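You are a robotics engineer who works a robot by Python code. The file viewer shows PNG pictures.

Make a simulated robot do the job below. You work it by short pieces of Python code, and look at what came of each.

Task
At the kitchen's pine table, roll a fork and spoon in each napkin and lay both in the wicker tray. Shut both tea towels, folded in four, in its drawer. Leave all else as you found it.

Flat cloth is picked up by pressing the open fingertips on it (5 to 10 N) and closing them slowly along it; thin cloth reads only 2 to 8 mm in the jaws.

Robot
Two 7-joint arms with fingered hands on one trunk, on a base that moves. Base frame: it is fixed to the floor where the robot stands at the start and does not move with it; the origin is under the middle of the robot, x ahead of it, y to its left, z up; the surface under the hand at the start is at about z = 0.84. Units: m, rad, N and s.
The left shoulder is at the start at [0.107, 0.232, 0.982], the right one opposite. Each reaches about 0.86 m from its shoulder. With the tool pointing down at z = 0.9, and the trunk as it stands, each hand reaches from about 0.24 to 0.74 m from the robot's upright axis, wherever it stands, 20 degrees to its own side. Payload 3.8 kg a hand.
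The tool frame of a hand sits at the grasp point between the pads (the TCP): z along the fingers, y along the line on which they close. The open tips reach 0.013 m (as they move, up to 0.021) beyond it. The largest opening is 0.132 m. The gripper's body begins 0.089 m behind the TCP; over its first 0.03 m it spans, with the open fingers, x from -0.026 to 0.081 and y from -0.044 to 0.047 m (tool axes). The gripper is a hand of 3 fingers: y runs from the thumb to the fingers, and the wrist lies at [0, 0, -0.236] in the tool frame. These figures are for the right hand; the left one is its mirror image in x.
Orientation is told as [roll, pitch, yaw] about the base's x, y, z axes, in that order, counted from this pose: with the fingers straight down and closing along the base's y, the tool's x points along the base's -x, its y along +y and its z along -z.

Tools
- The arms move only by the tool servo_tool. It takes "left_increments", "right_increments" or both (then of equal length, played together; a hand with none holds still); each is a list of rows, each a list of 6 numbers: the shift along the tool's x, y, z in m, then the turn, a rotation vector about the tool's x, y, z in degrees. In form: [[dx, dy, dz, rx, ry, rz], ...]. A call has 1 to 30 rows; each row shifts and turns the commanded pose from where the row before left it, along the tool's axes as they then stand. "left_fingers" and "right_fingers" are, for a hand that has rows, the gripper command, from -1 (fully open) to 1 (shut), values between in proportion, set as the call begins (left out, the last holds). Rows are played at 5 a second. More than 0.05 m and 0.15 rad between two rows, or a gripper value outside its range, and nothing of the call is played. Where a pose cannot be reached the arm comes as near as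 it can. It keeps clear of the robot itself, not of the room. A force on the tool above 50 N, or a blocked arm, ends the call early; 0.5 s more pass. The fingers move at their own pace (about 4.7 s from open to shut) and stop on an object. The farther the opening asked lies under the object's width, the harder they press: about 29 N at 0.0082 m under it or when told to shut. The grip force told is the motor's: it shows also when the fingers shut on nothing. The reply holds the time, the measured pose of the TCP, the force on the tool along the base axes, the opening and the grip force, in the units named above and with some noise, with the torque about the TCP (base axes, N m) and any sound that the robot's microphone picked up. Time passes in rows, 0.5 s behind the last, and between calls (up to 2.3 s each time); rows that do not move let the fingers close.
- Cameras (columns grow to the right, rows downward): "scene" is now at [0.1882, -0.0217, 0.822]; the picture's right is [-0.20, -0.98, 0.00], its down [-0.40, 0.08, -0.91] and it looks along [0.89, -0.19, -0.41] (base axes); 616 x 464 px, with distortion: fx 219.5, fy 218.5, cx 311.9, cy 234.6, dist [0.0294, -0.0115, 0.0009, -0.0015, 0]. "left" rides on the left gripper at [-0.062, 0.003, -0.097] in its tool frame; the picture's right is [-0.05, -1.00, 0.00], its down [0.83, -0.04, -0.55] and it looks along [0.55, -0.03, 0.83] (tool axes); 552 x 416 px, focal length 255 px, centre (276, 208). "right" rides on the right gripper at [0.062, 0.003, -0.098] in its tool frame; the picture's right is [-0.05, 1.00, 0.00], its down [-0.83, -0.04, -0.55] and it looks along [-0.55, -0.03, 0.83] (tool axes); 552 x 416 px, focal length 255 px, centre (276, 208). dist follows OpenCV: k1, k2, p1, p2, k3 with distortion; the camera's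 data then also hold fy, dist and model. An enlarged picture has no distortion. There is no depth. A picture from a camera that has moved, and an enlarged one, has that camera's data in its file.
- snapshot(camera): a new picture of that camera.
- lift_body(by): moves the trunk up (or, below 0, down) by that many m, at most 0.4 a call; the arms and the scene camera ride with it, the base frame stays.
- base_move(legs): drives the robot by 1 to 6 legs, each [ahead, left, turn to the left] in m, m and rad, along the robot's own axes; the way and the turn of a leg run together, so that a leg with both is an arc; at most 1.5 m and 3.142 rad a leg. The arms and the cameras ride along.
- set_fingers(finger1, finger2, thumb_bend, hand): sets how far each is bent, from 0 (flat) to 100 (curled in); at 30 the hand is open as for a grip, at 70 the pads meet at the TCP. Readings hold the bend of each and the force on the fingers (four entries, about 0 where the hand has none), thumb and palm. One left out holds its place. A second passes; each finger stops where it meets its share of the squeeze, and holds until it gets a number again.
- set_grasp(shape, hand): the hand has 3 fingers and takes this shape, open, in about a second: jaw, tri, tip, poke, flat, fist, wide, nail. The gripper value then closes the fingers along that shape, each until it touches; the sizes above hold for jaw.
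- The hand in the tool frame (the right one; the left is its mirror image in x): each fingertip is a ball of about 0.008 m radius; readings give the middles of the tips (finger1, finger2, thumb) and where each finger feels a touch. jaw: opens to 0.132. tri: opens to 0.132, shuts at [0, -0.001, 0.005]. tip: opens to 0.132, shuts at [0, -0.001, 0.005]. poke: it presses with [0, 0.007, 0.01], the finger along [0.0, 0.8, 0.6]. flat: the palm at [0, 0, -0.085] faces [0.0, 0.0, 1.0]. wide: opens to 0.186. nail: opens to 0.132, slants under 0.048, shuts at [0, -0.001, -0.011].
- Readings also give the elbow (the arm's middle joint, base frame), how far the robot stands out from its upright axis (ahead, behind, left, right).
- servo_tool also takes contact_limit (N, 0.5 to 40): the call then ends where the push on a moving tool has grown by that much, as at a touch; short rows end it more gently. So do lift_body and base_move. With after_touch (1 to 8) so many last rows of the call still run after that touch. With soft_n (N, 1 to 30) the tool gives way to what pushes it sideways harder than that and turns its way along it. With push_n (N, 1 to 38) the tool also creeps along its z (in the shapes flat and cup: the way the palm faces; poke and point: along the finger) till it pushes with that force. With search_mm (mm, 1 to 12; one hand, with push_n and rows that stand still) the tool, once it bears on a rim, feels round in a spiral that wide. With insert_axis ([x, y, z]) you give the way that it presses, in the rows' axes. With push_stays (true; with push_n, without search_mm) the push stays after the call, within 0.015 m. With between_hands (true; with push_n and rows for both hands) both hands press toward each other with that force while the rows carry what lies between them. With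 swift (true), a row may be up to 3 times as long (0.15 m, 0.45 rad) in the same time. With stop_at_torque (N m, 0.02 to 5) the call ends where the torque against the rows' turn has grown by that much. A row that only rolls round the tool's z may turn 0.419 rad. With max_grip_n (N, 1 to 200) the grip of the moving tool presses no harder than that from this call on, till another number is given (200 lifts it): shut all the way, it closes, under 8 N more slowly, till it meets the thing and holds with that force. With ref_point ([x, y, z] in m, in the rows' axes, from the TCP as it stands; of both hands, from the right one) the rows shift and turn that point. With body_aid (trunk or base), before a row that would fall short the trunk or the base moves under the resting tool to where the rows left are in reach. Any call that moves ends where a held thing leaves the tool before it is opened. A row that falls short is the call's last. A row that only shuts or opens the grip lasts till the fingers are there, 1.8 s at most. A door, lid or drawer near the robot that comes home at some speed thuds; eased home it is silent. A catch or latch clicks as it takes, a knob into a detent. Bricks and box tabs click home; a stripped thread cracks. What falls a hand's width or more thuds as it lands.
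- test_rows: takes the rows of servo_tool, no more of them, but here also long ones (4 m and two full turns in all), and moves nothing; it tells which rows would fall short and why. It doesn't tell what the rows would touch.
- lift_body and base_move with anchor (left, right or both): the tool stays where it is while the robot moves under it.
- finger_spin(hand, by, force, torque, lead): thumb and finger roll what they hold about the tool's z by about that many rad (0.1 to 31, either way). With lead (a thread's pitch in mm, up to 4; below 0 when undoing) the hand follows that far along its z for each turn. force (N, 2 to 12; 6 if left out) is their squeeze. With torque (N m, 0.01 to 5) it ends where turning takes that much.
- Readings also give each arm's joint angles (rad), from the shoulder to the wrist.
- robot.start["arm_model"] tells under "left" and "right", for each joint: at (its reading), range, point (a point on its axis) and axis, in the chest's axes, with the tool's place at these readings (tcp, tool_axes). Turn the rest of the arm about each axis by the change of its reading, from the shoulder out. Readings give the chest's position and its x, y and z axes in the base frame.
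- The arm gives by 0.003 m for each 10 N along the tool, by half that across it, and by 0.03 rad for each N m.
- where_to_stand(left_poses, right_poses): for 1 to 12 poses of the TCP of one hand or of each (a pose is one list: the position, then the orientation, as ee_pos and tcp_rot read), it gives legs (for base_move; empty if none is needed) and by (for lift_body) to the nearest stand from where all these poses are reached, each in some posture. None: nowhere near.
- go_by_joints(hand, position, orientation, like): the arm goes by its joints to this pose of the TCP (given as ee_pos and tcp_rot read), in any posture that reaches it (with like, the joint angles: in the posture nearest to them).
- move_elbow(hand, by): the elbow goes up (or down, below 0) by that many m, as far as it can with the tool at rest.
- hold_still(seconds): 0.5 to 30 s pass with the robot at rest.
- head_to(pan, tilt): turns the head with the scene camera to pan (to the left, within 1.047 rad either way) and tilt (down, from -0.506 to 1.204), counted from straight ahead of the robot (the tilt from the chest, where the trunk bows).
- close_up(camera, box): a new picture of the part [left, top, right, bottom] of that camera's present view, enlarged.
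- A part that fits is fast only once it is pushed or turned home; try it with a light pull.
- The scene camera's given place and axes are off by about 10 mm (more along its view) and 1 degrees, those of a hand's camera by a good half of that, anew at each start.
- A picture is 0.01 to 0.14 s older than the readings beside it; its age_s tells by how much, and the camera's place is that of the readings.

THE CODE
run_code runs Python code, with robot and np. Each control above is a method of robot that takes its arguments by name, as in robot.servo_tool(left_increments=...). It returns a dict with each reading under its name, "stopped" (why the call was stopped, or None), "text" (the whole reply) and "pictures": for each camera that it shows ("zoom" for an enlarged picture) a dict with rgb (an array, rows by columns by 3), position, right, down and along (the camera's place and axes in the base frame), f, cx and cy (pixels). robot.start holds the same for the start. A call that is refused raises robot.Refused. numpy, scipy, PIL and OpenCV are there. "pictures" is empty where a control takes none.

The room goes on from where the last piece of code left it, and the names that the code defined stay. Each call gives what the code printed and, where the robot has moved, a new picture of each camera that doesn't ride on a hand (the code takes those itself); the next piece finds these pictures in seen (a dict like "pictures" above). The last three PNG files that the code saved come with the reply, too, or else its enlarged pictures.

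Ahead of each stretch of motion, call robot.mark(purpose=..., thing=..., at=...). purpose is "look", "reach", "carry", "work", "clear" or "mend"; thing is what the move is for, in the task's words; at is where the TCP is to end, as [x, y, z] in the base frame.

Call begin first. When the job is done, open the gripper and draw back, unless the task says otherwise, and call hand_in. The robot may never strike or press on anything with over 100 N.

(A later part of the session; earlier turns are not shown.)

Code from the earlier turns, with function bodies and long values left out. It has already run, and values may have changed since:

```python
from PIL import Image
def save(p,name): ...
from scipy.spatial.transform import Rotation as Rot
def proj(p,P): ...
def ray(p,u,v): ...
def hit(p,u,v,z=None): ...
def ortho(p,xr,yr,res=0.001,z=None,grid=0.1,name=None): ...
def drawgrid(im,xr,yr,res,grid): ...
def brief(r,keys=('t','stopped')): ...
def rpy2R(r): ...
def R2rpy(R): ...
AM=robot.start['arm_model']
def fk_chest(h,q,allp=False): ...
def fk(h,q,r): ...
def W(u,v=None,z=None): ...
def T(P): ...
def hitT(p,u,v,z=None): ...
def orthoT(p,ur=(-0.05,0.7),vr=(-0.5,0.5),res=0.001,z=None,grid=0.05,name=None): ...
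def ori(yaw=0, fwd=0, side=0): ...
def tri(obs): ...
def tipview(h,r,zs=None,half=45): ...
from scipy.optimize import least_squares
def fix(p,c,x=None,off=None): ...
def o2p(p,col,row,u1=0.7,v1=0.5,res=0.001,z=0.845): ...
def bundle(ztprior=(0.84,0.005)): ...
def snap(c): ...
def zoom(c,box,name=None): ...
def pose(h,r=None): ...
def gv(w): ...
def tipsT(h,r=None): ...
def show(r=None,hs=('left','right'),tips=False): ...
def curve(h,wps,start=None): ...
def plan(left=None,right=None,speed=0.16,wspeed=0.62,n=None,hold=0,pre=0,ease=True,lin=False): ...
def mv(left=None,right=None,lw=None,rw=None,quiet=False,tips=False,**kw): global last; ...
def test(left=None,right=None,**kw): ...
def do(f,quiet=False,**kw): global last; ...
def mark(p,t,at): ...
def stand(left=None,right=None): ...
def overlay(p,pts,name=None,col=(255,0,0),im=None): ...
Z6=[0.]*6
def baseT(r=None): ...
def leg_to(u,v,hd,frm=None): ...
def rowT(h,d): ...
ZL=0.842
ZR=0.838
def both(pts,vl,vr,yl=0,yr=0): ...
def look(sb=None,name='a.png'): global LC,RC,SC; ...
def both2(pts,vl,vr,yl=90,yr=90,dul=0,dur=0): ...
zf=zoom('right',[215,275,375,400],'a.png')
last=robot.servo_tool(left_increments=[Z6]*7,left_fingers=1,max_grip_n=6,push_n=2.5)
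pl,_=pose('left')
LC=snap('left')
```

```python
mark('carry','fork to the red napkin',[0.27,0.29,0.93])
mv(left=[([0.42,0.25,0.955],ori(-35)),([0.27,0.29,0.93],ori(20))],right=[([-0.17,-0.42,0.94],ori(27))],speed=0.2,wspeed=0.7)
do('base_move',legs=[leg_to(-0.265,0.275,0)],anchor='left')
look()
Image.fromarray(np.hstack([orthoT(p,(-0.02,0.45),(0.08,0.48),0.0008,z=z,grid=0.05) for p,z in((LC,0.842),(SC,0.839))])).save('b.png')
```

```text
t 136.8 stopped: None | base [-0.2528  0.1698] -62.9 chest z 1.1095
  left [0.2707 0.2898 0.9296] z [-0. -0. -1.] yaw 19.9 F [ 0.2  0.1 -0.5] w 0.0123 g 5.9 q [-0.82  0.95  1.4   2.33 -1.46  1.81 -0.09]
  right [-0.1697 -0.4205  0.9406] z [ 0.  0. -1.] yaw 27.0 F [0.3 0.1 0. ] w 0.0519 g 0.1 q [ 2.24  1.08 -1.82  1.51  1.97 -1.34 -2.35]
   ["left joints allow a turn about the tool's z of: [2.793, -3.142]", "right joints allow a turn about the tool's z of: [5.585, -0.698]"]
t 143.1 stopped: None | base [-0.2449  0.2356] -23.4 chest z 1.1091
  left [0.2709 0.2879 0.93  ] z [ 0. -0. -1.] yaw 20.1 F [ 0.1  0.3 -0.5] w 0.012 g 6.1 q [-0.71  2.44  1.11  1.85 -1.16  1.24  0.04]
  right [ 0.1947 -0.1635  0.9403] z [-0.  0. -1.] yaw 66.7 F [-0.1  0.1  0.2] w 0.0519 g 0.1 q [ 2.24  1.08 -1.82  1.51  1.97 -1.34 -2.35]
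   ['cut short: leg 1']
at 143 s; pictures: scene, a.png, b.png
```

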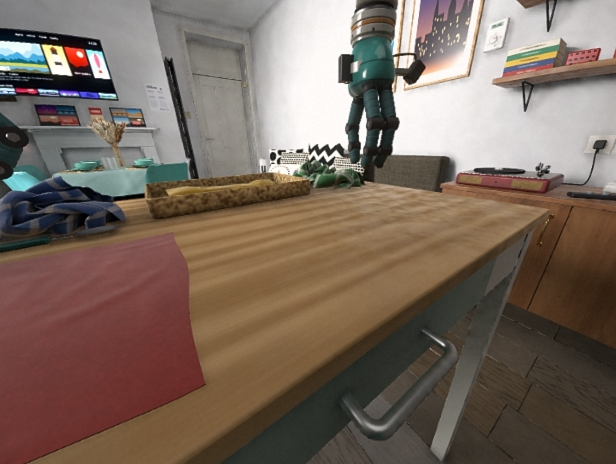

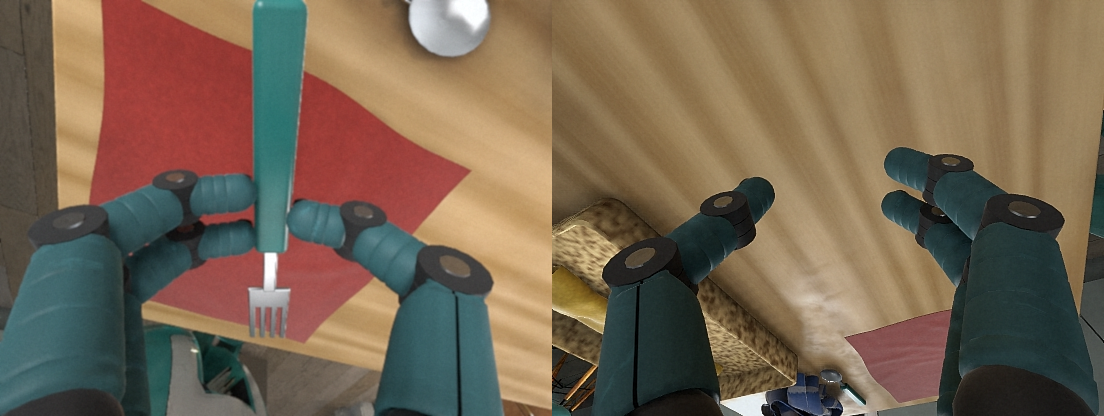

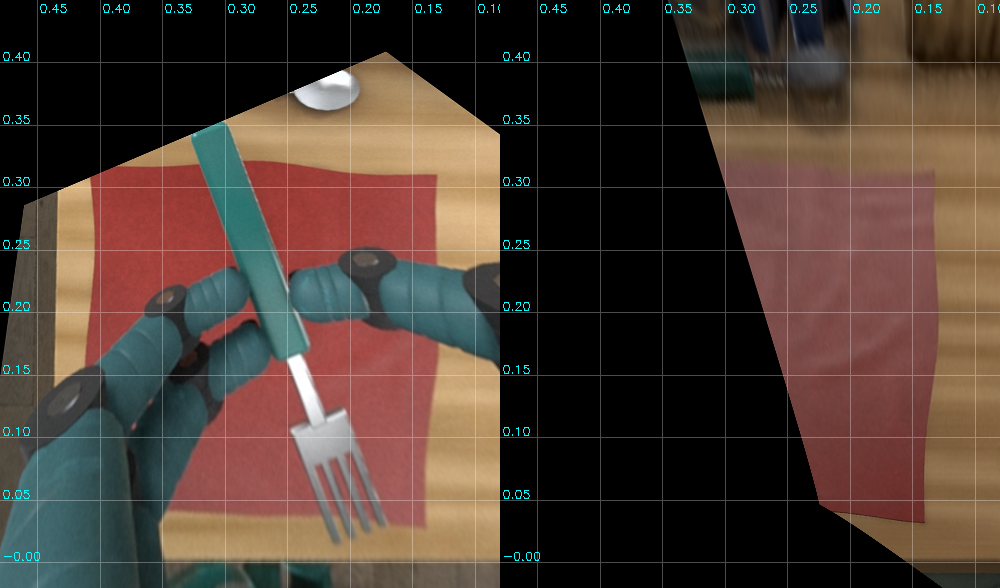

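```python
def ik(h,PT,R,q0,r=None,w=0.02):
    r=last if r is None else r
    lo,hi=np.array(AM[h]['range']).T;q0=np.array(q0,float);Pw=W(PT)
    def res(q):
        P,Rt=fk(h,q,r);return np.r_[(P-Pw)*10,Rot.from_matrix(Rt@R.T).as_rotvec()*2,(q-q0)*w]
    s=least_squares(res,np.clip(q0,lo+.06,hi-.06),bounds=(lo+.05,hi-.05))
    return s.x,np.linalg.norm(s.fun[:3])/10,np.linalg.norm(s.fun[3:6])/2
def joints(h,q,r=None):
    r=last if r is None else r
    C=np.array(r['chest axes']).T;c=np.array(r['chest position'])
    P,Rt,pts,ax=fk_chest(h,q,True);return T(c+np.vstack([pts[[1,3,5]],P])@C.T)
q=np.array(last['left_joint angles']);print(joints('left',q),T(last['left_elbow']))
QN={'left':[1.85,0.85,-1.28,1.8,-1.5,1.55,1.35],'right':[1.85,0.85,-1.25,1.8,1.5,-1.55,-1.85]}
q2,e1,e2=ik('left',[0.27,0.29,0.93],ori(65),QN['left']);print(q2,e1,e2,joints('left',q2))
for s in np.linspace(0,1,7): print(joints('left',q+(q2-q)*s)[1:].round(2).tolist())
```

```text
[[-0.1157  0.4459  1.1109]
 [ 0.1564  0.5511  1.2512]
 [ 0.2704  0.288   1.1662]
 [ 0.2707  0.2879  0.9299]] [0.1568 0.5515 1.2511]
[ 1.7738  1.416  -1.2081  2.0145 -1.406   1.5514  0.9844] 1.1503548215712213e-05 7.79899575749987e-05 [[-0.0832  0.4257  1.1153]
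 [ 0.1967  0.5799  1.1673]
 [ 0.2701  0.29    1.1663]
 [ 0.27    0.29    0.93  ]]
[[0.16, 0.55, 1.25], [0.27, 0.29, 1.17], [0.27, 0.29, 0.93]]
[[0.11, 0.61, 1.27], [0.28, 0.37, 1.21], [0.31, 0.38, 0.98]]
[[0.08, 0.66, 1.25], [0.29, 0.44, 1.22], [0.32, 0.45, 0.99]]
[[0.08, 0.69, 1.21], [0.29, 0.48, 1.2], [0.32, 0.46, 0.97]]
[[0.11, 0.68, 1.16], [0.3, 0.45, 1.17], [0.31, 0.42, 0.94]]
[[0.16, 0.64, 1.14], [0.3, 0.38, 1.16], [0.29, 0.35, 0.92]]
[[0.2, 0.58, 1.17], [0.27, 0.29, 1.17], [0.27, 0.29, 0.93]]
at 143 s; pictures: none, as the robot has not moved
```

```python
b=baseT();Rb=Rot.from_euler('z',b[2]).as_matrix()
tgt=np.r_[b[:2],0]+Rb@np.array([0.491,0.02,0.935]);Rg=ori(90+np.degrees(b[2]))
q2,e1,e2=ik('left',tgt,Rg,QN['left']);print(tgt,q2,e1)
for s in np.linspace(0,1,6): print(joints('left',q+(q2-q)*s)[1:].round(2).tolist())
mark('carry','fork to the red napkin',tgt)
do('go_by_joints',hand='left',position=list(W(tgt)),orientation=list(R2rpy(Rg)),like=list(q2))
mark('carry','fork to the red napkin',[0.226,0.295,0.935])
do('base_move',legs=[leg_to(-0.265,0.275,0)])
look()
Image.fromarray(np.hstack([orthoT(p,(-0.02,0.45),(0.08,0.48),0.0008,z=z,grid=0.05) for p,z in((LC,0.842),(RC,0.839))])).save('b.png')
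```

```text
[0.2136 0.0588 0.935 ] [ 1.9736  0.7162 -1.2586  1.6039 -1.4682  1.6216  1.3203] 5.954770346738773e-06
[[0.16, 0.55, 1.25], [0.27, 0.29, 1.17], [0.27, 0.29, 0.93]]
[[0.09, 0.65, 1.25], [0.3, 0.44, 1.23], [0.35, 0.43, 1.0]]
[[0.08, 0.7, 1.15], [0.33, 0.53, 1.18], [0.35, 0.47, 0.96]]
[[0.15, 0.65, 1.06], [0.36, 0.45, 1.11], [0.34, 0.35, 0.9]]
[[0.22, 0.52, 1.06], [0.34, 0.25, 1.12], [0.29, 0.17, 0.9]]
[[0.23, 0.36, 1.15], [0.21, 0.06, 1.17], [0.21, 0.06, 0.93]]
Traceback (most recent call last):
  File "code47", line 7, in <module>
    do('go_by_joints',hand='left',position=list(W(tgt)),orientation=list(R2rpy(Rg)),like=list(q2))
    ~~^^^^^^^^^^^^^^^^^^^^^^^^^^^^^^^^^^^^^^^^^^^^^^^^^^^^^^^^^^^^^^^^^^^^^^^^^^^^^^^^^^^^^^^^^^^^
  File "code10", line 76, in do
    last=getattr(robot,f)(**kw)
Refused: it found no way there; nothing moved
at 143 s; pictures: scene
```

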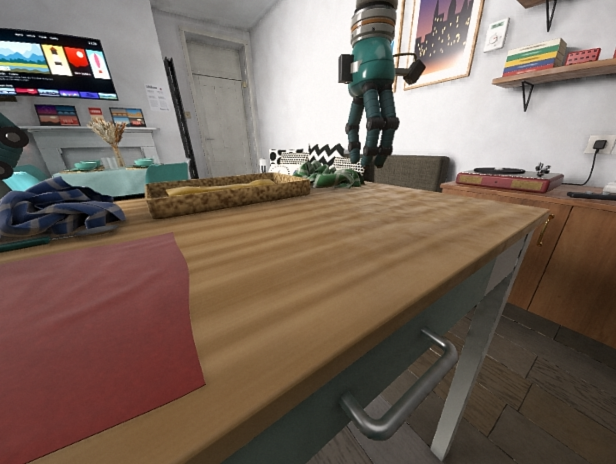

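```python
def dev(h,q,q2):
    P=np.array([joints(h,q+(q2-q)*s)[3] for s in np.linspace(0,1,15)]);a,b=P[0],P[-1]
    t=np.clip((P-a)@(b-a)/max((b-a)@(b-a),1e-9),0,1)
    return np.linalg.norm(P-a-t[:,None]*(b-a),axis=1).max(),P[:,2].min()
for tg in ([0.27,0.29,0.93],[0.3,0.25,0.94],[0.33,0.2,0.95],[0.33,0.3,0.95],[0.27,0.35,0.93]):
    for like in (QN['left'],[1.85,1.3,-1.7,1.8,-1.5,1.3,1.0],[1.3,1.5,-1.0,1.8,-1.5,1.6,1.0]):
        q2,e1,e2=ik('left',tg,ori(60),like);print(tg,q2.round(2),round(e1,4),np.round(dev('left',q,q2),3))
```

```text
[0.27, 0.29, 0.93] [ 1.77  1.42 -1.2   2.01 -1.41  1.55  0.9 ] 0.0 [0.187 0.922]
[0.27, 0.29, 0.93] [ 2.04  1.44 -1.55  2.02 -1.34  1.41  0.87] 0.0 [0.185 0.919]
[0.27, 0.29, 0.93] [ 1.55  1.35 -0.91  2.01 -1.48  1.7   0.92] 0.0 [0.191 0.923]
[0.3, 0.25, 0.94] [ 1.81  1.27 -1.2   1.83 -1.42  1.61  0.87] 0.0 [0.204 0.922]
[0.3, 0.25, 0.94] [ 2.06  1.3  -1.54  1.83 -1.32  1.45  0.83] 0.0 [0.198 0.917]
[0.3, 0.25, 0.94] [ 1.64  1.21 -0.95  1.82 -1.51  1.74  0.88] 0.0 [0.211 0.922]
[0.33, 0.2, 0.95] [ 1.88  1.09 -1.22  1.6  -1.45  1.65  0.81] 0.0 [0.225 0.914]
[0.33, 0.2, 0.95] [ 2.08  1.13 -1.53  1.6  -1.31  1.49  0.78] 0.0 [0.215 0.91 ]
[0.33, 0.2, 0.95] [ 1.74  1.04 -1.01  1.59 -1.55  1.77  0.82] 0.0 [0.234 0.914]
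[0.33, 0.3, 0.95] [ 1.79  1.38 -1.19  1.78 -1.4   1.62  0.7 ] 0.0 [0.188 0.93 ]
[0.33, 0.3, 0.95] [ 2.05  1.41 -1.54  1.78 -1.31  1.48  0.67] 0.0 [0.184 0.928]
[0.33, 0.3, 0.95] [ 1.6   1.32 -0.92  1.77 -1.49  1.75  0.72] 0.0 [0.193 0.93 ]
[0.27, 0.35, 0.93] [ 1.74  1.61 -1.23  2.08 -1.37  1.5   0.77] 0.0 [0.135 0.928]
[0.27, 0.35, 0.93] [ 2.02  1.62 -1.56  2.09 -1.34  1.41  0.75] 0.0 [0.14  0.925]
[0.27, 0.35, 0.93] [ 1.44  1.55 -0.86  2.07 -1.42  1.63  0.79] 0.0 [0.133 0.929]
at 143 s; pictures: none, as the robot has not moved
```

```python
tgt=np.array([0.26,0.32,0.93]);Rg=ori(75)
q2,e1,e2=ik('left',tgt,Rg,[1.8,1.5,-1.25,2,-1.4,1.5,1.0]);print(q2,dev('left',q,q2))
mark('carry','fork to the red napkin',tgt)
do('go_by_joints',hand='left',position=list(W(tgt)),orientation=list(R2rpy(Rg)),like=list(q2))
do('base_move',legs=[leg_to(-0.265,0.275,0)],anchor='left')
look()
Image.fromarray(np.hstack([orthoT(p,(-0.02,0.45),(0.08,0.48),0.0008,z=z,grid=0.05) for p,z in((LC,0.842),(RC,0.839))])).save('b.png')
```

```text
[ 1.7935  1.5271 -1.2591  2.0915 -1.3808  1.5071  1.1252] (np.float64(0.1591787420021615), np.float64(0.9259368426912435))
Traceback (most recent call last):
  File "code49", line 5, in <module>
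    do('go_by_joints',hand='left',position=list(W(tgt)),orientation=list(R2rpy(Rg)),like=list(q2))
    ~~^^^^^^^^^^^^^^^^^^^^^^^^^^^^^^^^^^^^^^^^^^^^^^^^^^^^^^^^^^^^^^^^^^^^^^^^^^^^^^^^^^^^^^^^^^^^
  File "code10", line 76, in do
    last=getattr(robot,f)(**kw)
Refused: it found no way there; nothing moved
at 143 s; pictures: scene
```

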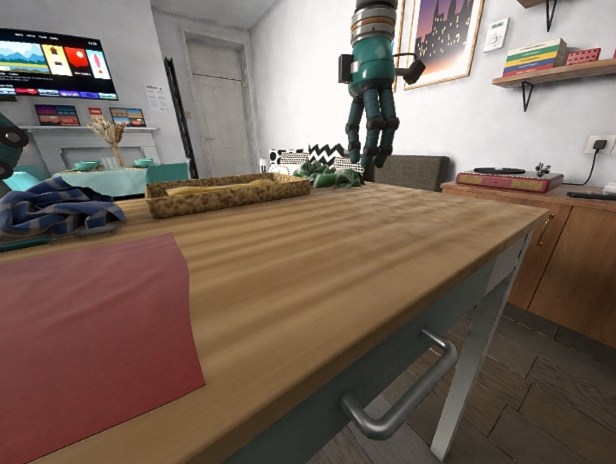

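```python
okj=False
for tg,yw in (([0.26,0.33,0.94],40),([0.26,0.36,0.94],60),([0.26,0.39,0.94],60),([0.26,0.42,0.95],45),([0.26,0.46,0.95],45)):
    tgt=np.array(tg);Rg=ori(yw)
    q2,e1,e2=ik('left',tgt,Rg,[1.8,1.6,-1.25,2,-1.4,1.5,0.7]);print(tg,q2.round(2),np.round(dev('left',q,q2),3))
    try:
        mark('carry','fork to the red napkin',tgt)
        do('go_by_joints',hand='left',position=list(W(tgt)),orientation=list(R2rpy(Rg)),like=list(q2));okj=True;break
    except robot.Refused as e: print('refused',e)
```

```text
[0.26, 0.33, 0.94] [ 1.8   1.56 -1.24  2.1  -1.36  1.52  0.49] [0.147 0.93 ]
refused it found no way there; nothing moved
[0.26, 0.36, 0.94] [ 1.78  1.66 -1.26  2.12 -1.34  1.5   0.77] [0.124 0.93 ]
refused it found no way there; nothing moved
[0.26, 0.39, 0.94] [ 1.76  1.75 -1.27  2.14 -1.33  1.48  0.68] [0.105 0.93 ]
refused it found no way there; nothing moved
[0.26, 0.42, 0.95] [ 1.76  1.85 -1.27  2.14 -1.3   1.49  0.33] [0.087 0.93 ]
t 148.6 stopped: None | base [-0.2449  0.2356] -23.4 chest z 1.109
  left [0.2601 0.4205 0.9502] z [ 0.  0. -1.] yaw 45.3 F [ 0.1  0.3 -0.5] w 0.012 g 6.0 q [ 1.61  1.84 -1.1   2.14 -1.3   1.5   0.34]
  right [ 0.195  -0.1634  0.9403] z [-0.  0. -1.] yaw 66.7 F [-0.1 -0.   0. ] w 0.0519 g 0.0 q [ 2.24  1.08 -1.82  1.51  1.97 -1.34 -2.35]
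at 149 s; pictures: scene
```

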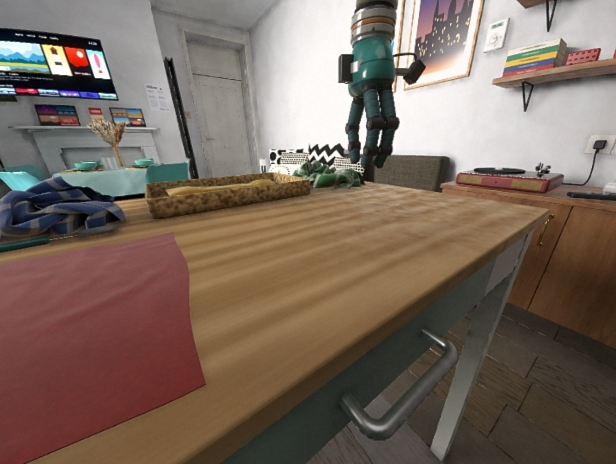

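```python
mark('carry','fork to the red napkin',[0.228,0.288,0.91])
mv(left=[([0.228,0.288,0.91],ori(90))])
if last['left_joint angles'][0]>0.8:
    do('base_move',legs=[leg_to(-0.265,0.275,0)],anchor='left')
look()
Image.fromarray(np.hstack([orthoT(p,(-0.02,0.45),(0.08,0.48),0.0008,z=z,grid=0.05) for p,z in((LC,0.842),(RC,0.839))])).save('b.png')
```

```text
t 150.8 stopped: None | base [-0.2449  0.2356] -23.4 chest z 1.1092
  left [0.2269 0.2871 0.9107] z [-0. -0. -1.] yaw 89.6 F [-0.1  0.1 -0.3] w 0.012 g 6.2 q [ 1.74  1.42 -1.22  2.17 -1.44  1.5   1.55]
   ["left joints allow a turn about the tool's z of: [4.538, -1.396]"]
t 154.7 stopped: None | base [-0.2634  0.2802] -0.2 chest z 1.1092
  left [0.2274 0.2862 0.9098] z [-0. -0. -1.] yaw 89.4 F [-0.1  0.1 -0.3] w 0.012 g 6.1 q [ 1.94  0.68 -1.28  1.6  -1.5   1.59  1.32]
  right [0.2985 0.0828 0.9399] z [-0.  0. -1.] yaw 89.9 F [ 0.2 -0.1 -0.1] w 0.0519 g 0.1 q [ 2.24  1.08 -1.82  1.51  1.97 -1.34 -2.35]
at 155 s; pictures: scene, a.png, b.png
```

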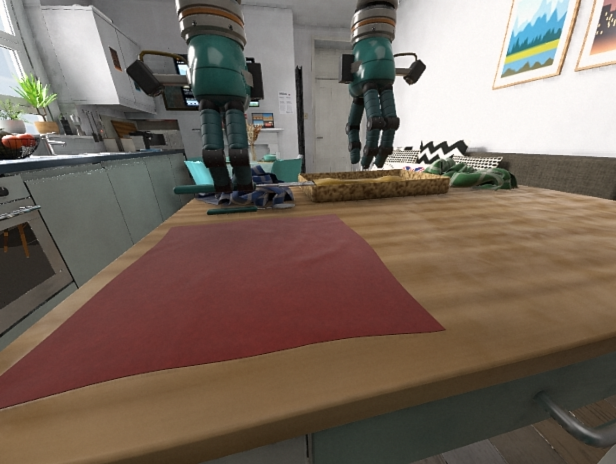

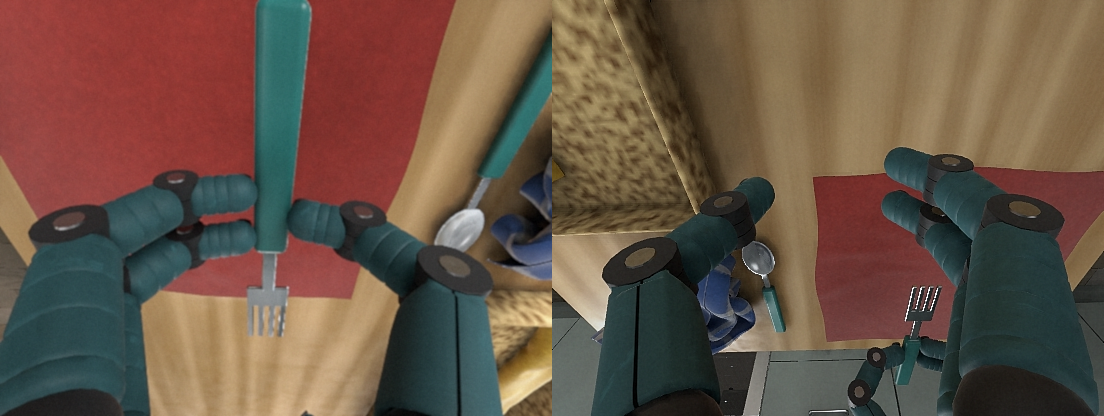

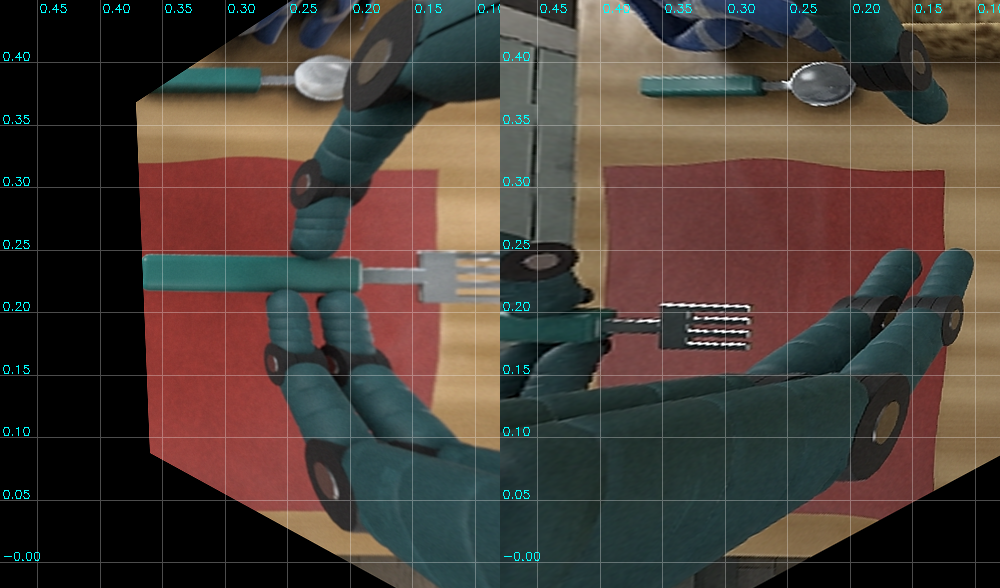

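```python
CU=0.228;CV=0.286
mark('carry','fork onto the red napkin',[CU,CV,0.839])
mv(left=[([CU,CV,0.85],ori(90))],speed=0.12,quiet=True)
mv(left=[[CU,CV,0.832]],speed=0.02,contact_limit=2.0,ease=False,tips=True)
mark('clear','fork',[CU,CV,0.87])
pl,_=pose('left')
mv(left=[pl+[0,0,0.0015]],lw=0.026,n=1,hold=3,quiet=True)
test(left=[[CU,CV,0.868],[0.33,0.292,0.885],[0.379,0.293,0.875],[0.379,0.293,0.836]])
```

```text
t 157.6 stopped: stopped in row 5 (left hand): the force on the tool changed by as much as was asked; the commanded pose now lies on the row's line, as far along as the tool got | base [-0.2635  0.2803] -0.2 chest z 1.1092
  left [0.2277 0.2858 0.839 ] z [-0. -0. -1.] yaw 89.9 F [0.  0.2 0.7] w 0.0116 g 6.2 q [ 1.84  0.65 -1.34  1.58 -1.61  1.49  1.33]
    tips [[0.2144, 0.2975, 0.849], [0.2141, 0.2738, 0.8498], [0.2433, 0.2863, 0.8507]] [2.8, 3.1, 0.1, 0.1, 5.9, 0.0]
   ["left joints allow a turn about the tool's z of: [4.189, -1.571]", "stopped in row 5 (left hand): the force on the tool changed by as much as was asked; the commanded pose now lies on the row's line, as far along as the tool got"]
9 every row is in reach
left fingertips at the last pose, as now bent (base frame): [[0.697, 0.226, 0.848], [0.691, 0.203, 0.848], [0.736, 0.203, 0.849]]
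at 159 s; pictures: scene
```

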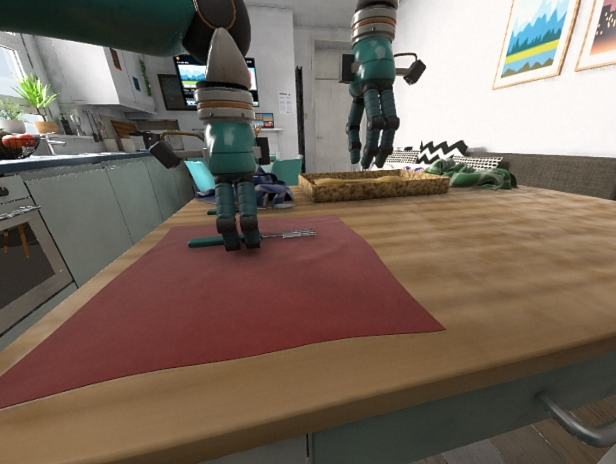

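```python
mv(left=[[CU,CV,0.87]],speed=0.1,quiet=True)
LF=snap('left')
mark('reach','spoon',[0.377,0.293,0.84])
mv(left=[[0.30,0.29,0.892],[0.376,0.293,0.878]],tips=True)
LC=snap('left');save(LC,'a.png')
Image.fromarray(np.hstack([orthoT(LC,(0.28,0.48),(0.16,0.42),0.0005,z=0.85,grid=0.02),orthoT(LF,(0.14,0.34),(0.16,0.42),0.0005,z=0.851,grid=0.02)])).save('b.png')
```

```text
t 161.6 stopped: None | base [-0.2635  0.2803] -0.2 chest z 1.1092
  left [0.3761 0.2927 0.8782] z [-0.  0. -1.] yaw 89.8 F [-0.1  0.1 -0.2] w 0.0253 g 0.0 q [ 1.97  0.35 -1.32  0.63 -1.56  1.56  0.7 ]
    tips [[0.3557, 0.3044, 0.8904], [0.3545, 0.2805, 0.8901], [0.398, 0.2927, 0.89]] [0.0, 0.0, 0.0, 0.1, 0.0, 0.1]
   ["left joints allow a turn about the tool's z of: [3.665, -2.269]"]
at 162 s; pictures: scene, a.png, b.png
```

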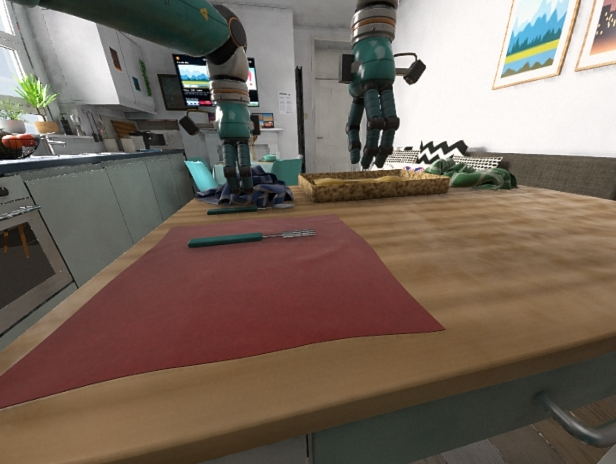

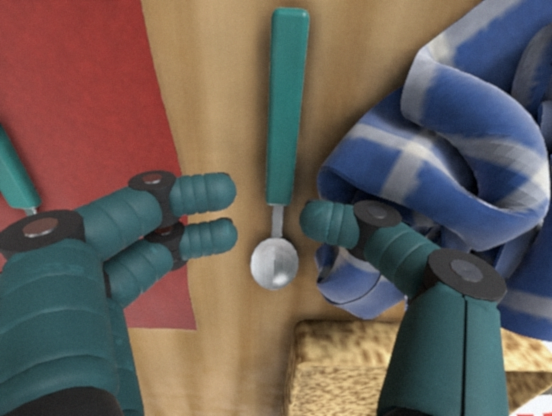

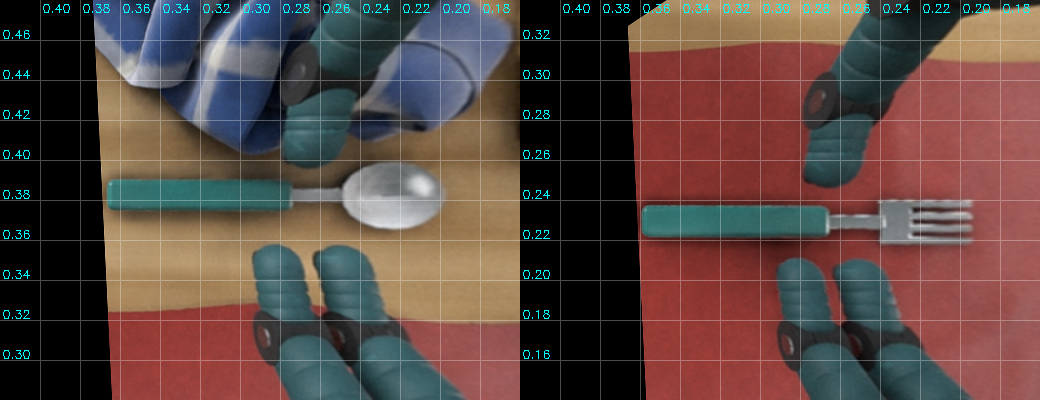

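```python
mv(left=[[0.3795,0.297,0.856]],speed=0.07,quiet=True)
mv(left=[[0.3795,0.297,0.830]],speed=0.02,contact_limit=3,ease=False,tips=True)
LC=snap('left');save(LC,'a.png');zoom('scene',[185,165,305,235],'c.png');
```

```text
t 164.4 stopped: stopped in row 5 (left hand): the force on the tool changed by as much as was asked; the commanded pose now lies on the row's line, as far along as the tool got | base [-0.2635  0.2803] -0.2 chest z 1.1093
  left [0.38   0.2967 0.8461] z [ 0.  0. -1.] yaw 89.9 F [-0.3 -0.1 -0.1] w 0.0253 g 0.2 q [ 1.92  0.32 -1.33  0.58 -1.57  1.51  0.67]
    tips [[0.3596, 0.3084, 0.8582], [0.3584, 0.2845, 0.858], [0.4018, 0.2967, 0.8579]] [0.1, 0.0, 0.0, 0.0, 0.0, 0.0]
   ["left joints allow a turn about the tool's z of: [3.665, -2.269]", "stopped in row 5 (left hand): the force on the tool changed by as much as was asked; the commanded pose now lies on the row's line, as far along as the tool got"]
at 164 s; pictures: scene, a.png, c.png
```

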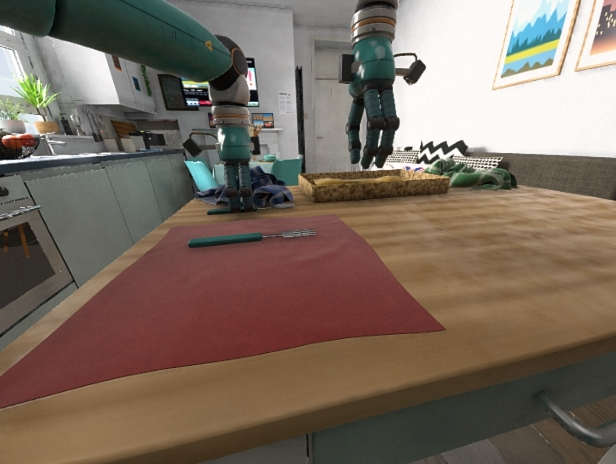

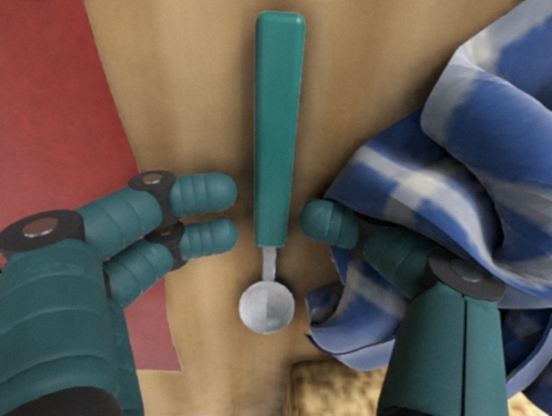

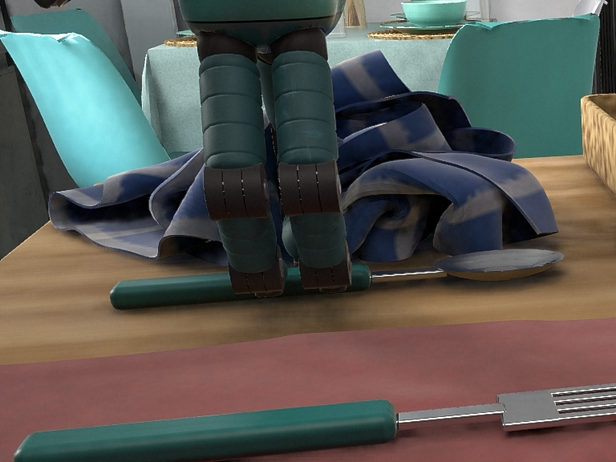

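```python
mv(left=[[0.379,0.305,0.8485],[0.378,0.313,0.846]],speed=0.04,quiet=True)
last=robot.servo_tool(left_increments=[Z6]*5,push_n=5);show(hs=['left'],tips=True)
LC=snap('left');save(LC,'a.png');zoom('scene',[185,165,305,235],'c.png');
```

```text
t 166.9 stopped: None | base [-0.2635  0.2803] -0.2 chest z 1.1094
  left [0.377  0.3131 0.8387] z [ 0.  0. -1.] yaw 89.9 F [-0.7  0.   4.1] w 0.0256 g 0.2 q [ 1.9   0.39 -1.33  0.7  -1.58  1.5   0.7 ]
    tips [[0.3565, 0.3248, 0.8508], [0.3554, 0.3009, 0.8505], [0.3988, 0.3131, 0.8505]] [1.1, 1.7, 0.1, 0.1, 0.7, 0.0]
   ["left joints allow a turn about the tool's z of: [3.665, -2.269]"]
at 167 s; pictures: scene, a.png, c.png
```

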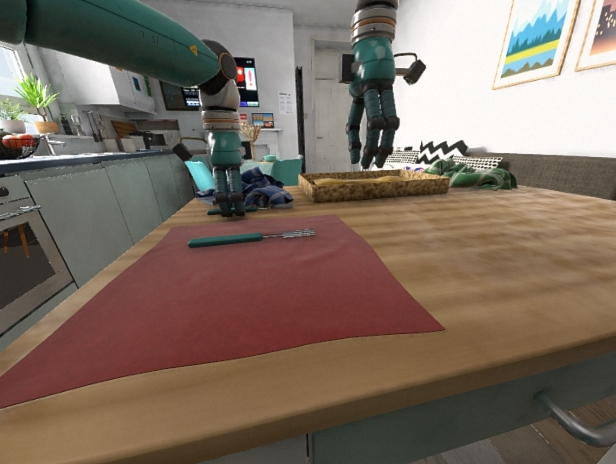

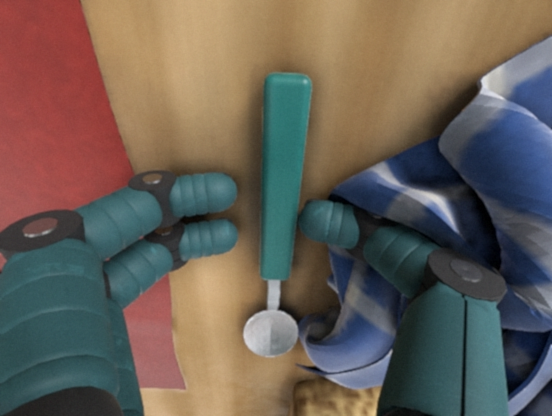

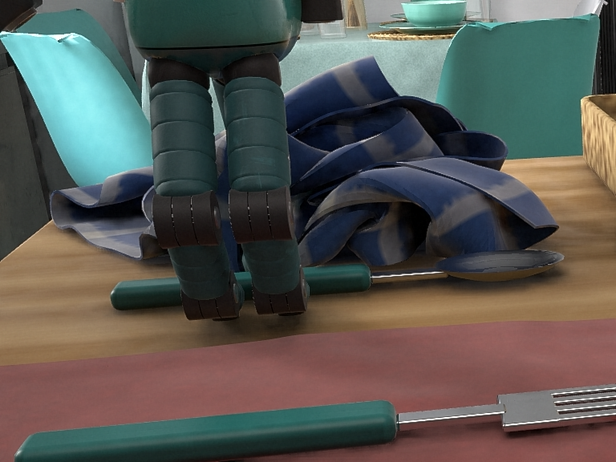

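```python
last=robot.servo_tool(left_increments=[Z6]*7,left_fingers=1,max_grip_n=7.5,push_n=3);show(hs=['left'],tips=True)
mark('carry','spoon onto the fork',[0.228,0.306,0.85])
pl,_=pose('left')
if last['left_width']>0.006:
    mv(left=[pl+[-0.002,0,0.012],pl+[-0.02,0,0.032]],speed=0.05,tips=True)
LC=snap('left');save(LC,'a.png');zoom('scene',[175,165,325,255],'c.png');
```

```text
t 169.3 stopped: None | base [-0.2635  0.2803] -0.2 chest z 1.1093
  left [0.3767 0.3133 0.838 ] z [ 0.  0. -1.] yaw 89.9 F [-0.1 -0.1  2.4] w 0.0129 g 7.4 q [ 1.9   0.39 -1.34  0.7  -1.58  1.5   0.7 ]
    tips [[0.3636, 0.3256, 0.8491], [0.3644, 0.3014, 0.8499], [0.3933, 0.3131, 0.8515]] [5.0, 3.3, 0.0, 0.0, 6.7, 0.1]
   ["left joints allow a turn about the tool's z of: [3.665, -2.269]"]
t 171.0 stopped: None | base [-0.2635  0.2803] -0.2 chest z 1.1093
  left [0.3571 0.3133 0.8687] z [ 0.  0. -1.] yaw 89.9 F [ 0.1  0.4 -0.4] w 0.0125 g 7.4 q [ 1.92  0.49 -1.32  0.92 -1.56  1.54  0.83]
    tips [[0.3439, 0.3255, 0.8798], [0.3437, 0.3016, 0.8793], [0.3737, 0.3131, 0.8822]] [3.1, 2.8, 0.1, 0.1, 5.8, 0.0]
   ["left joints allow a turn about the tool's z of: [3.84, -2.094]"]
at 171 s; pictures: scene, a.png, c.png
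```

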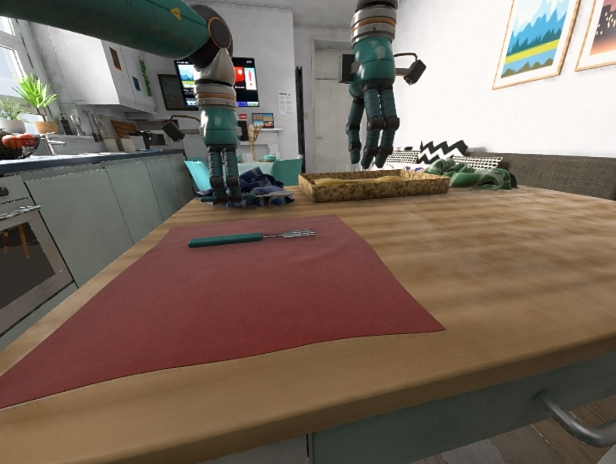

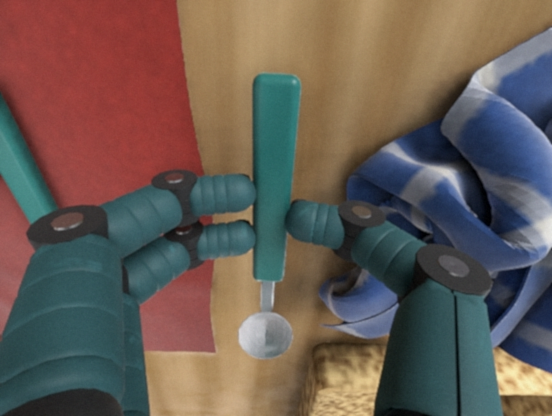

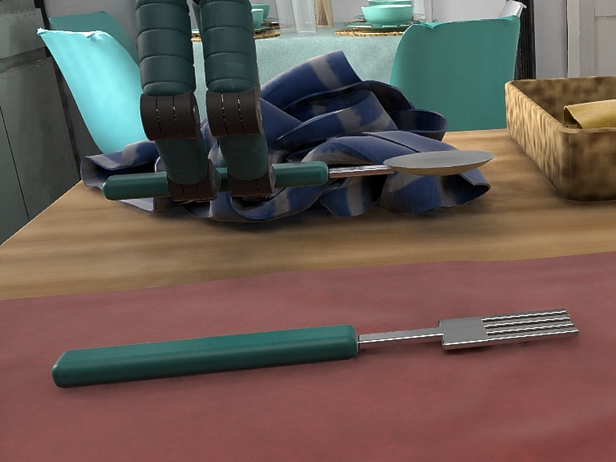

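```python
mv(left=[[0.27,0.308,0.874],[0.228,0.306,0.859]],speed=0.12,quiet=True)
mv(left=[[0.228,0.306,0.840]],speed=0.015,contact_limit=1.5,ease=False,tips=True)
LC=snap('left');save(LC,'a.png');zoom('scene',[175,195,325,275],'c.png');
```

```text
t 174.6 stopped: stopped in row 6 (left hand): the force on the tool changed by as much as was asked; the commanded pose now lies on the row's line, as far along as the tool got | base [-0.2635  0.2803] -0.2 chest z 1.1093
  left [0.2285 0.3054 0.8472] z [-0.  0. -1.] yaw 89.9 F [ 0.1 -0.1  0.3] w 0.0125 g 7.8 q [ 1.83  0.71 -1.33  1.63 -1.6   1.5   1.32]
    tips [[0.2153, 0.3177, 0.8583], [0.2151, 0.2938, 0.8578], [0.2451, 0.3053, 0.8607]] [3.3, 2.8, 0.0, 0.1, 6.2, 0.0]
   ["left joints allow a turn about the tool's z of: [4.189, -1.745]", "stopped in row 6 (left hand): the force on the tool changed by as much as was asked; the commanded pose now lies on the row's line, as far along as the tool got"]
at 175 s; pictures: scene, a.png, c.png
```

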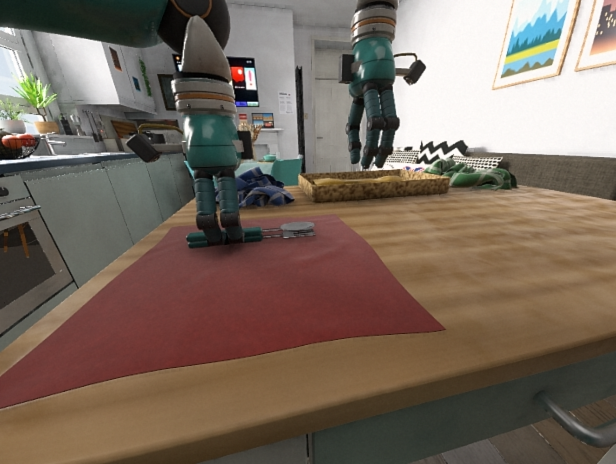

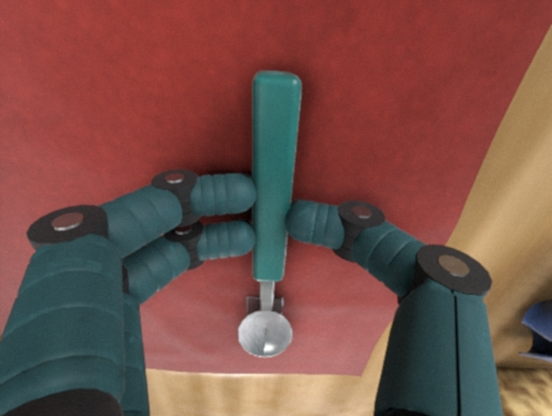

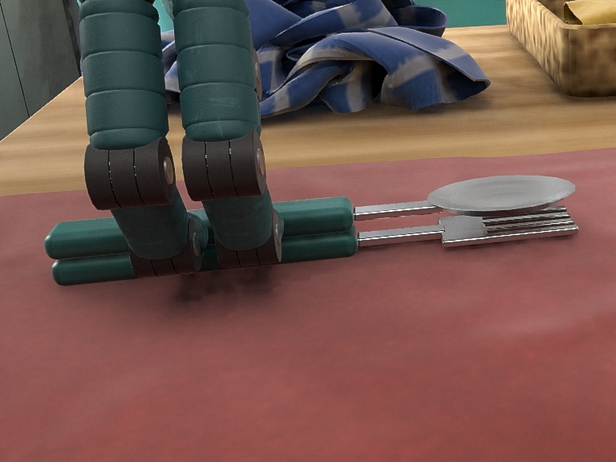

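```python
mark('clear','spoon',[0.26,0.34,0.89])
pl,_=pose('left')
mv(left=[pl+[0,0,0.0005]],lw=0.028,n=1,hold=3,quiet=True)
mv(left=[pl+[0,0,0.028],[0.255,0.335,0.892]],quiet=True)
mark('reach','far edge of the red napkin',[0.29,0.378,0.856])
do('set_grasp',shape='jaw',hand='left',quiet=True)
mv(left=[([0.29,0.378,0.88],ori(90))],right=[([0.286,0.166,0.876],ori(90))],lw=0.026,rw=0.026,n=17,tips=True,max_grip_n=200)
look([150,180,380,290])
Image.fromarray(np.hstack([orthoT(p,(0.16,0.40),(0.10,0.46),0.0006,z=z,grid=0.02) for p,z in((LC,ZL),(RC,ZR))])).save('b.png')
```

```text
t 182.4 stopped: None | base [-0.2635  0.2803] -0.2 chest z 1.1083
  left [0.2894 0.3778 0.8806] z [-0. -0. -1.] yaw 89.9 F [ 0.3 -0.   0.2] w 0.0247 g 0.1 q [ 1.84  0.83 -1.28  1.48 -1.55  1.56  1.05]
    tips [[0.2685, 0.3897, 0.8752], [0.2678, 0.3659, 0.8739], [0.3111, 0.3782, 0.8768]] [0.0, 0.1, 0.0, 0.0, 0.0, 0.1]
  right [0.2862 0.1666 0.877 ] z [ 0.  0. -1.] yaw 89.9 F [ 0.1 -0.2 -0.1] w 0.026 g 0.1 q [ 2.18  0.88 -1.83  1.52  1.92 -1.22 -2.16]
    tips [[0.2667, 0.1545, 0.8719], [0.2649, 0.1783, 0.872], [0.3094, 0.1661, 0.8735]] [0.1, 0.1, 0.0, 0.0, 0.1, 0.1]
   ["left joints allow a turn about the tool's z of: [4.014, -1.92]", "right joints allow a turn about the tool's z of: [5.411, -0.873]"]
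at 182 s; pictures: scene, a.png, c.png, b.png
```

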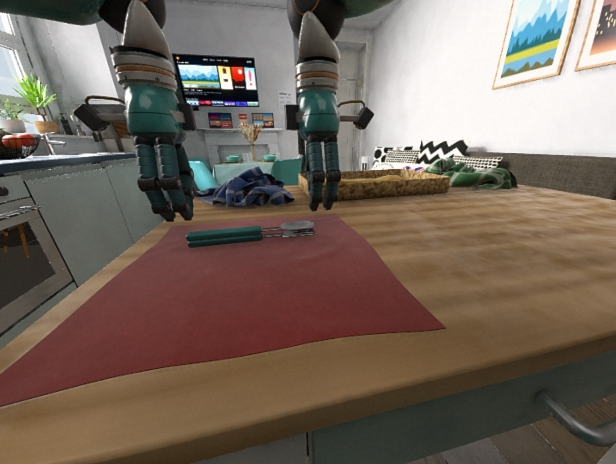

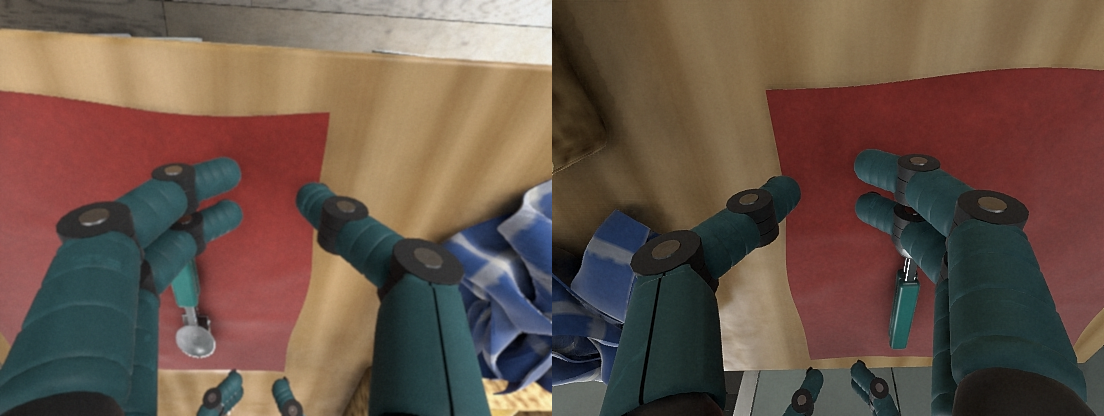

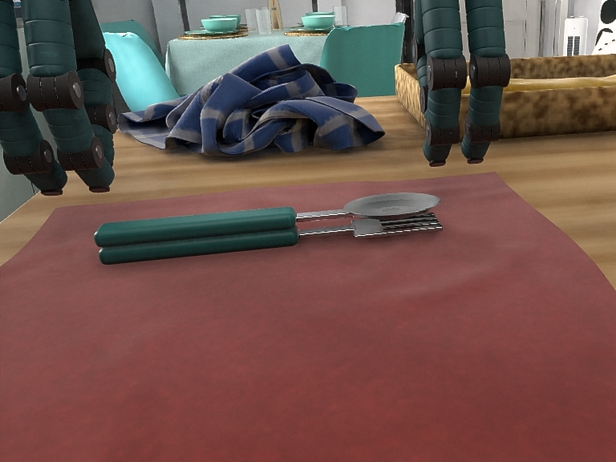

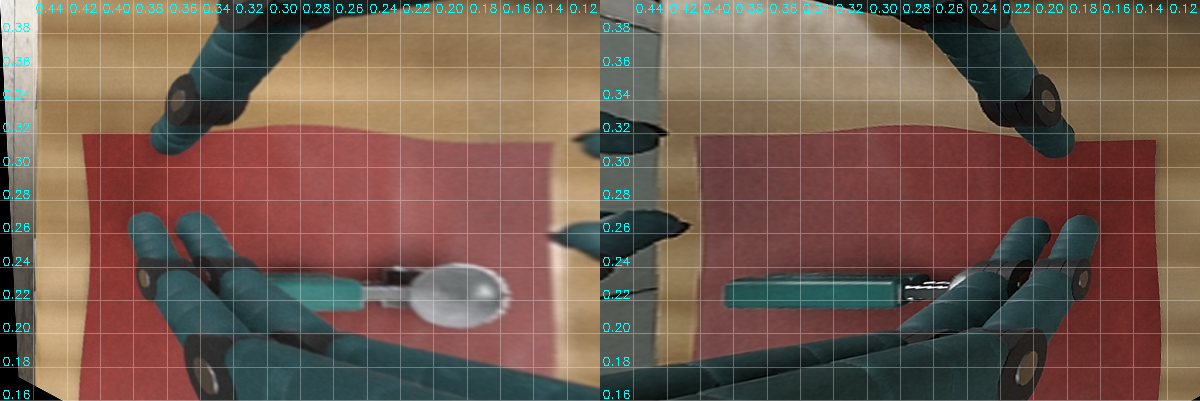

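```python
def pinch(hs=('left','right'),shift=None,n=5,N=6,tail=2):
    global last
    last=robot.servo_tool(**{h+'_increments':[Z6]*3 for h in hs},push_n=N)
    show(hs=hs,tips=True)
    a={}
    for h in hs:
        s=np.zeros(3) if shift is None else np.array(shift[h] if isinstance(shift,dict) else shift,float)
        a[h+'_increments']=[rowT(h,s/n)]*n+[Z6]*tail;a[h+'_fingers']=1
    last=robot.servo_tool(**a,push_n=N,max_grip_n=200);show(hs=hs,tips=True)
mark('work','pinch the far edge of the red napkin',[0.293,0.375,0.856])
mv(left=[[0.293,0.375,0.858]],right=[[0.287,0.164,0.854]],speed=0.06,quiet=True)
pinch(shift=[-0.009,0,0])
look([150,180,380,290])
```

```text
t 184.7 stopped: None | base [-0.2635  0.2803] -0.2 chest z 1.1084
  left [0.2929 0.375  0.8562] z [-0. -0. -1.] yaw 89.9 F [-0.1  1.4  7.8] w 0.0264 g 0.2 q [ 1.81  0.8  -1.3   1.45 -1.58  1.52  1.04]
    tips [[0.272, 0.3869, 0.8507], [0.2719, 0.3638, 0.8514], [0.3146, 0.3754, 0.8525]] [0.0, 0.1, 0.1, 0.0, 0.0, 0.0]
  right [0.2863 0.1643 0.8526] z [ 0. -0. -1.] yaw 89.9 F [-0.3 -1.4  7.6] w 0.0274 g 0.0 q [ 2.13  0.86 -1.83  1.51  1.88 -1.18 -2.15]
    tips [[0.2659, 0.1527, 0.8473], [0.2651, 0.1761, 0.8476], [0.3096, 0.1639, 0.8491]] [0.1, 0.1, 0.0, 0.1, 0.0, 0.0]
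   ["left joints allow a turn about the tool's z of: [4.014, -1.92]", "right joints allow a turn about the tool's z of: [5.411, -0.873]"]
t 186.6 stopped: None | base [-0.2635  0.2803] -0.2 chest z 1.1084
  left [0.2834 0.3744 0.8571] z [ 0. -0. -1.] yaw 89.8 F [-0.4 -0.9  6.6] w 0.0 g 28.8 q [ 1.81  0.82 -1.29  1.5  -1.58  1.52  1.07]
    tips [[0.2794, 0.3865, 0.8507], [0.2812, 0.3613, 0.8511], [0.2913, 0.3747, 0.8527]] [0.0, 0.0, 0.1, 0.0, 0.1, 0.0]
  right [0.2766 0.1647 0.8536] z [ 0.  0. -1.] yaw 89.9 F [-0.7 -0.3  8.1] w 0.0 g 24.8 q [ 2.13  0.88 -1.83  1.56  1.87 -1.17 -2.12]
    tips [[0.2729, 0.1525, 0.8478], [0.272, 0.1773, 0.8475], [0.2835, 0.1642, 0.8484]] [0.1, 0.0, 0.0, 0.0, 0.0, 0.0]
   ["left joints allow a turn about the tool's z of: [4.014, -1.92]", "right joints allow a turn about the tool's z of: [5.411, -0.873]"]
at 187 s; pictures: scene, a.png, c.png
```

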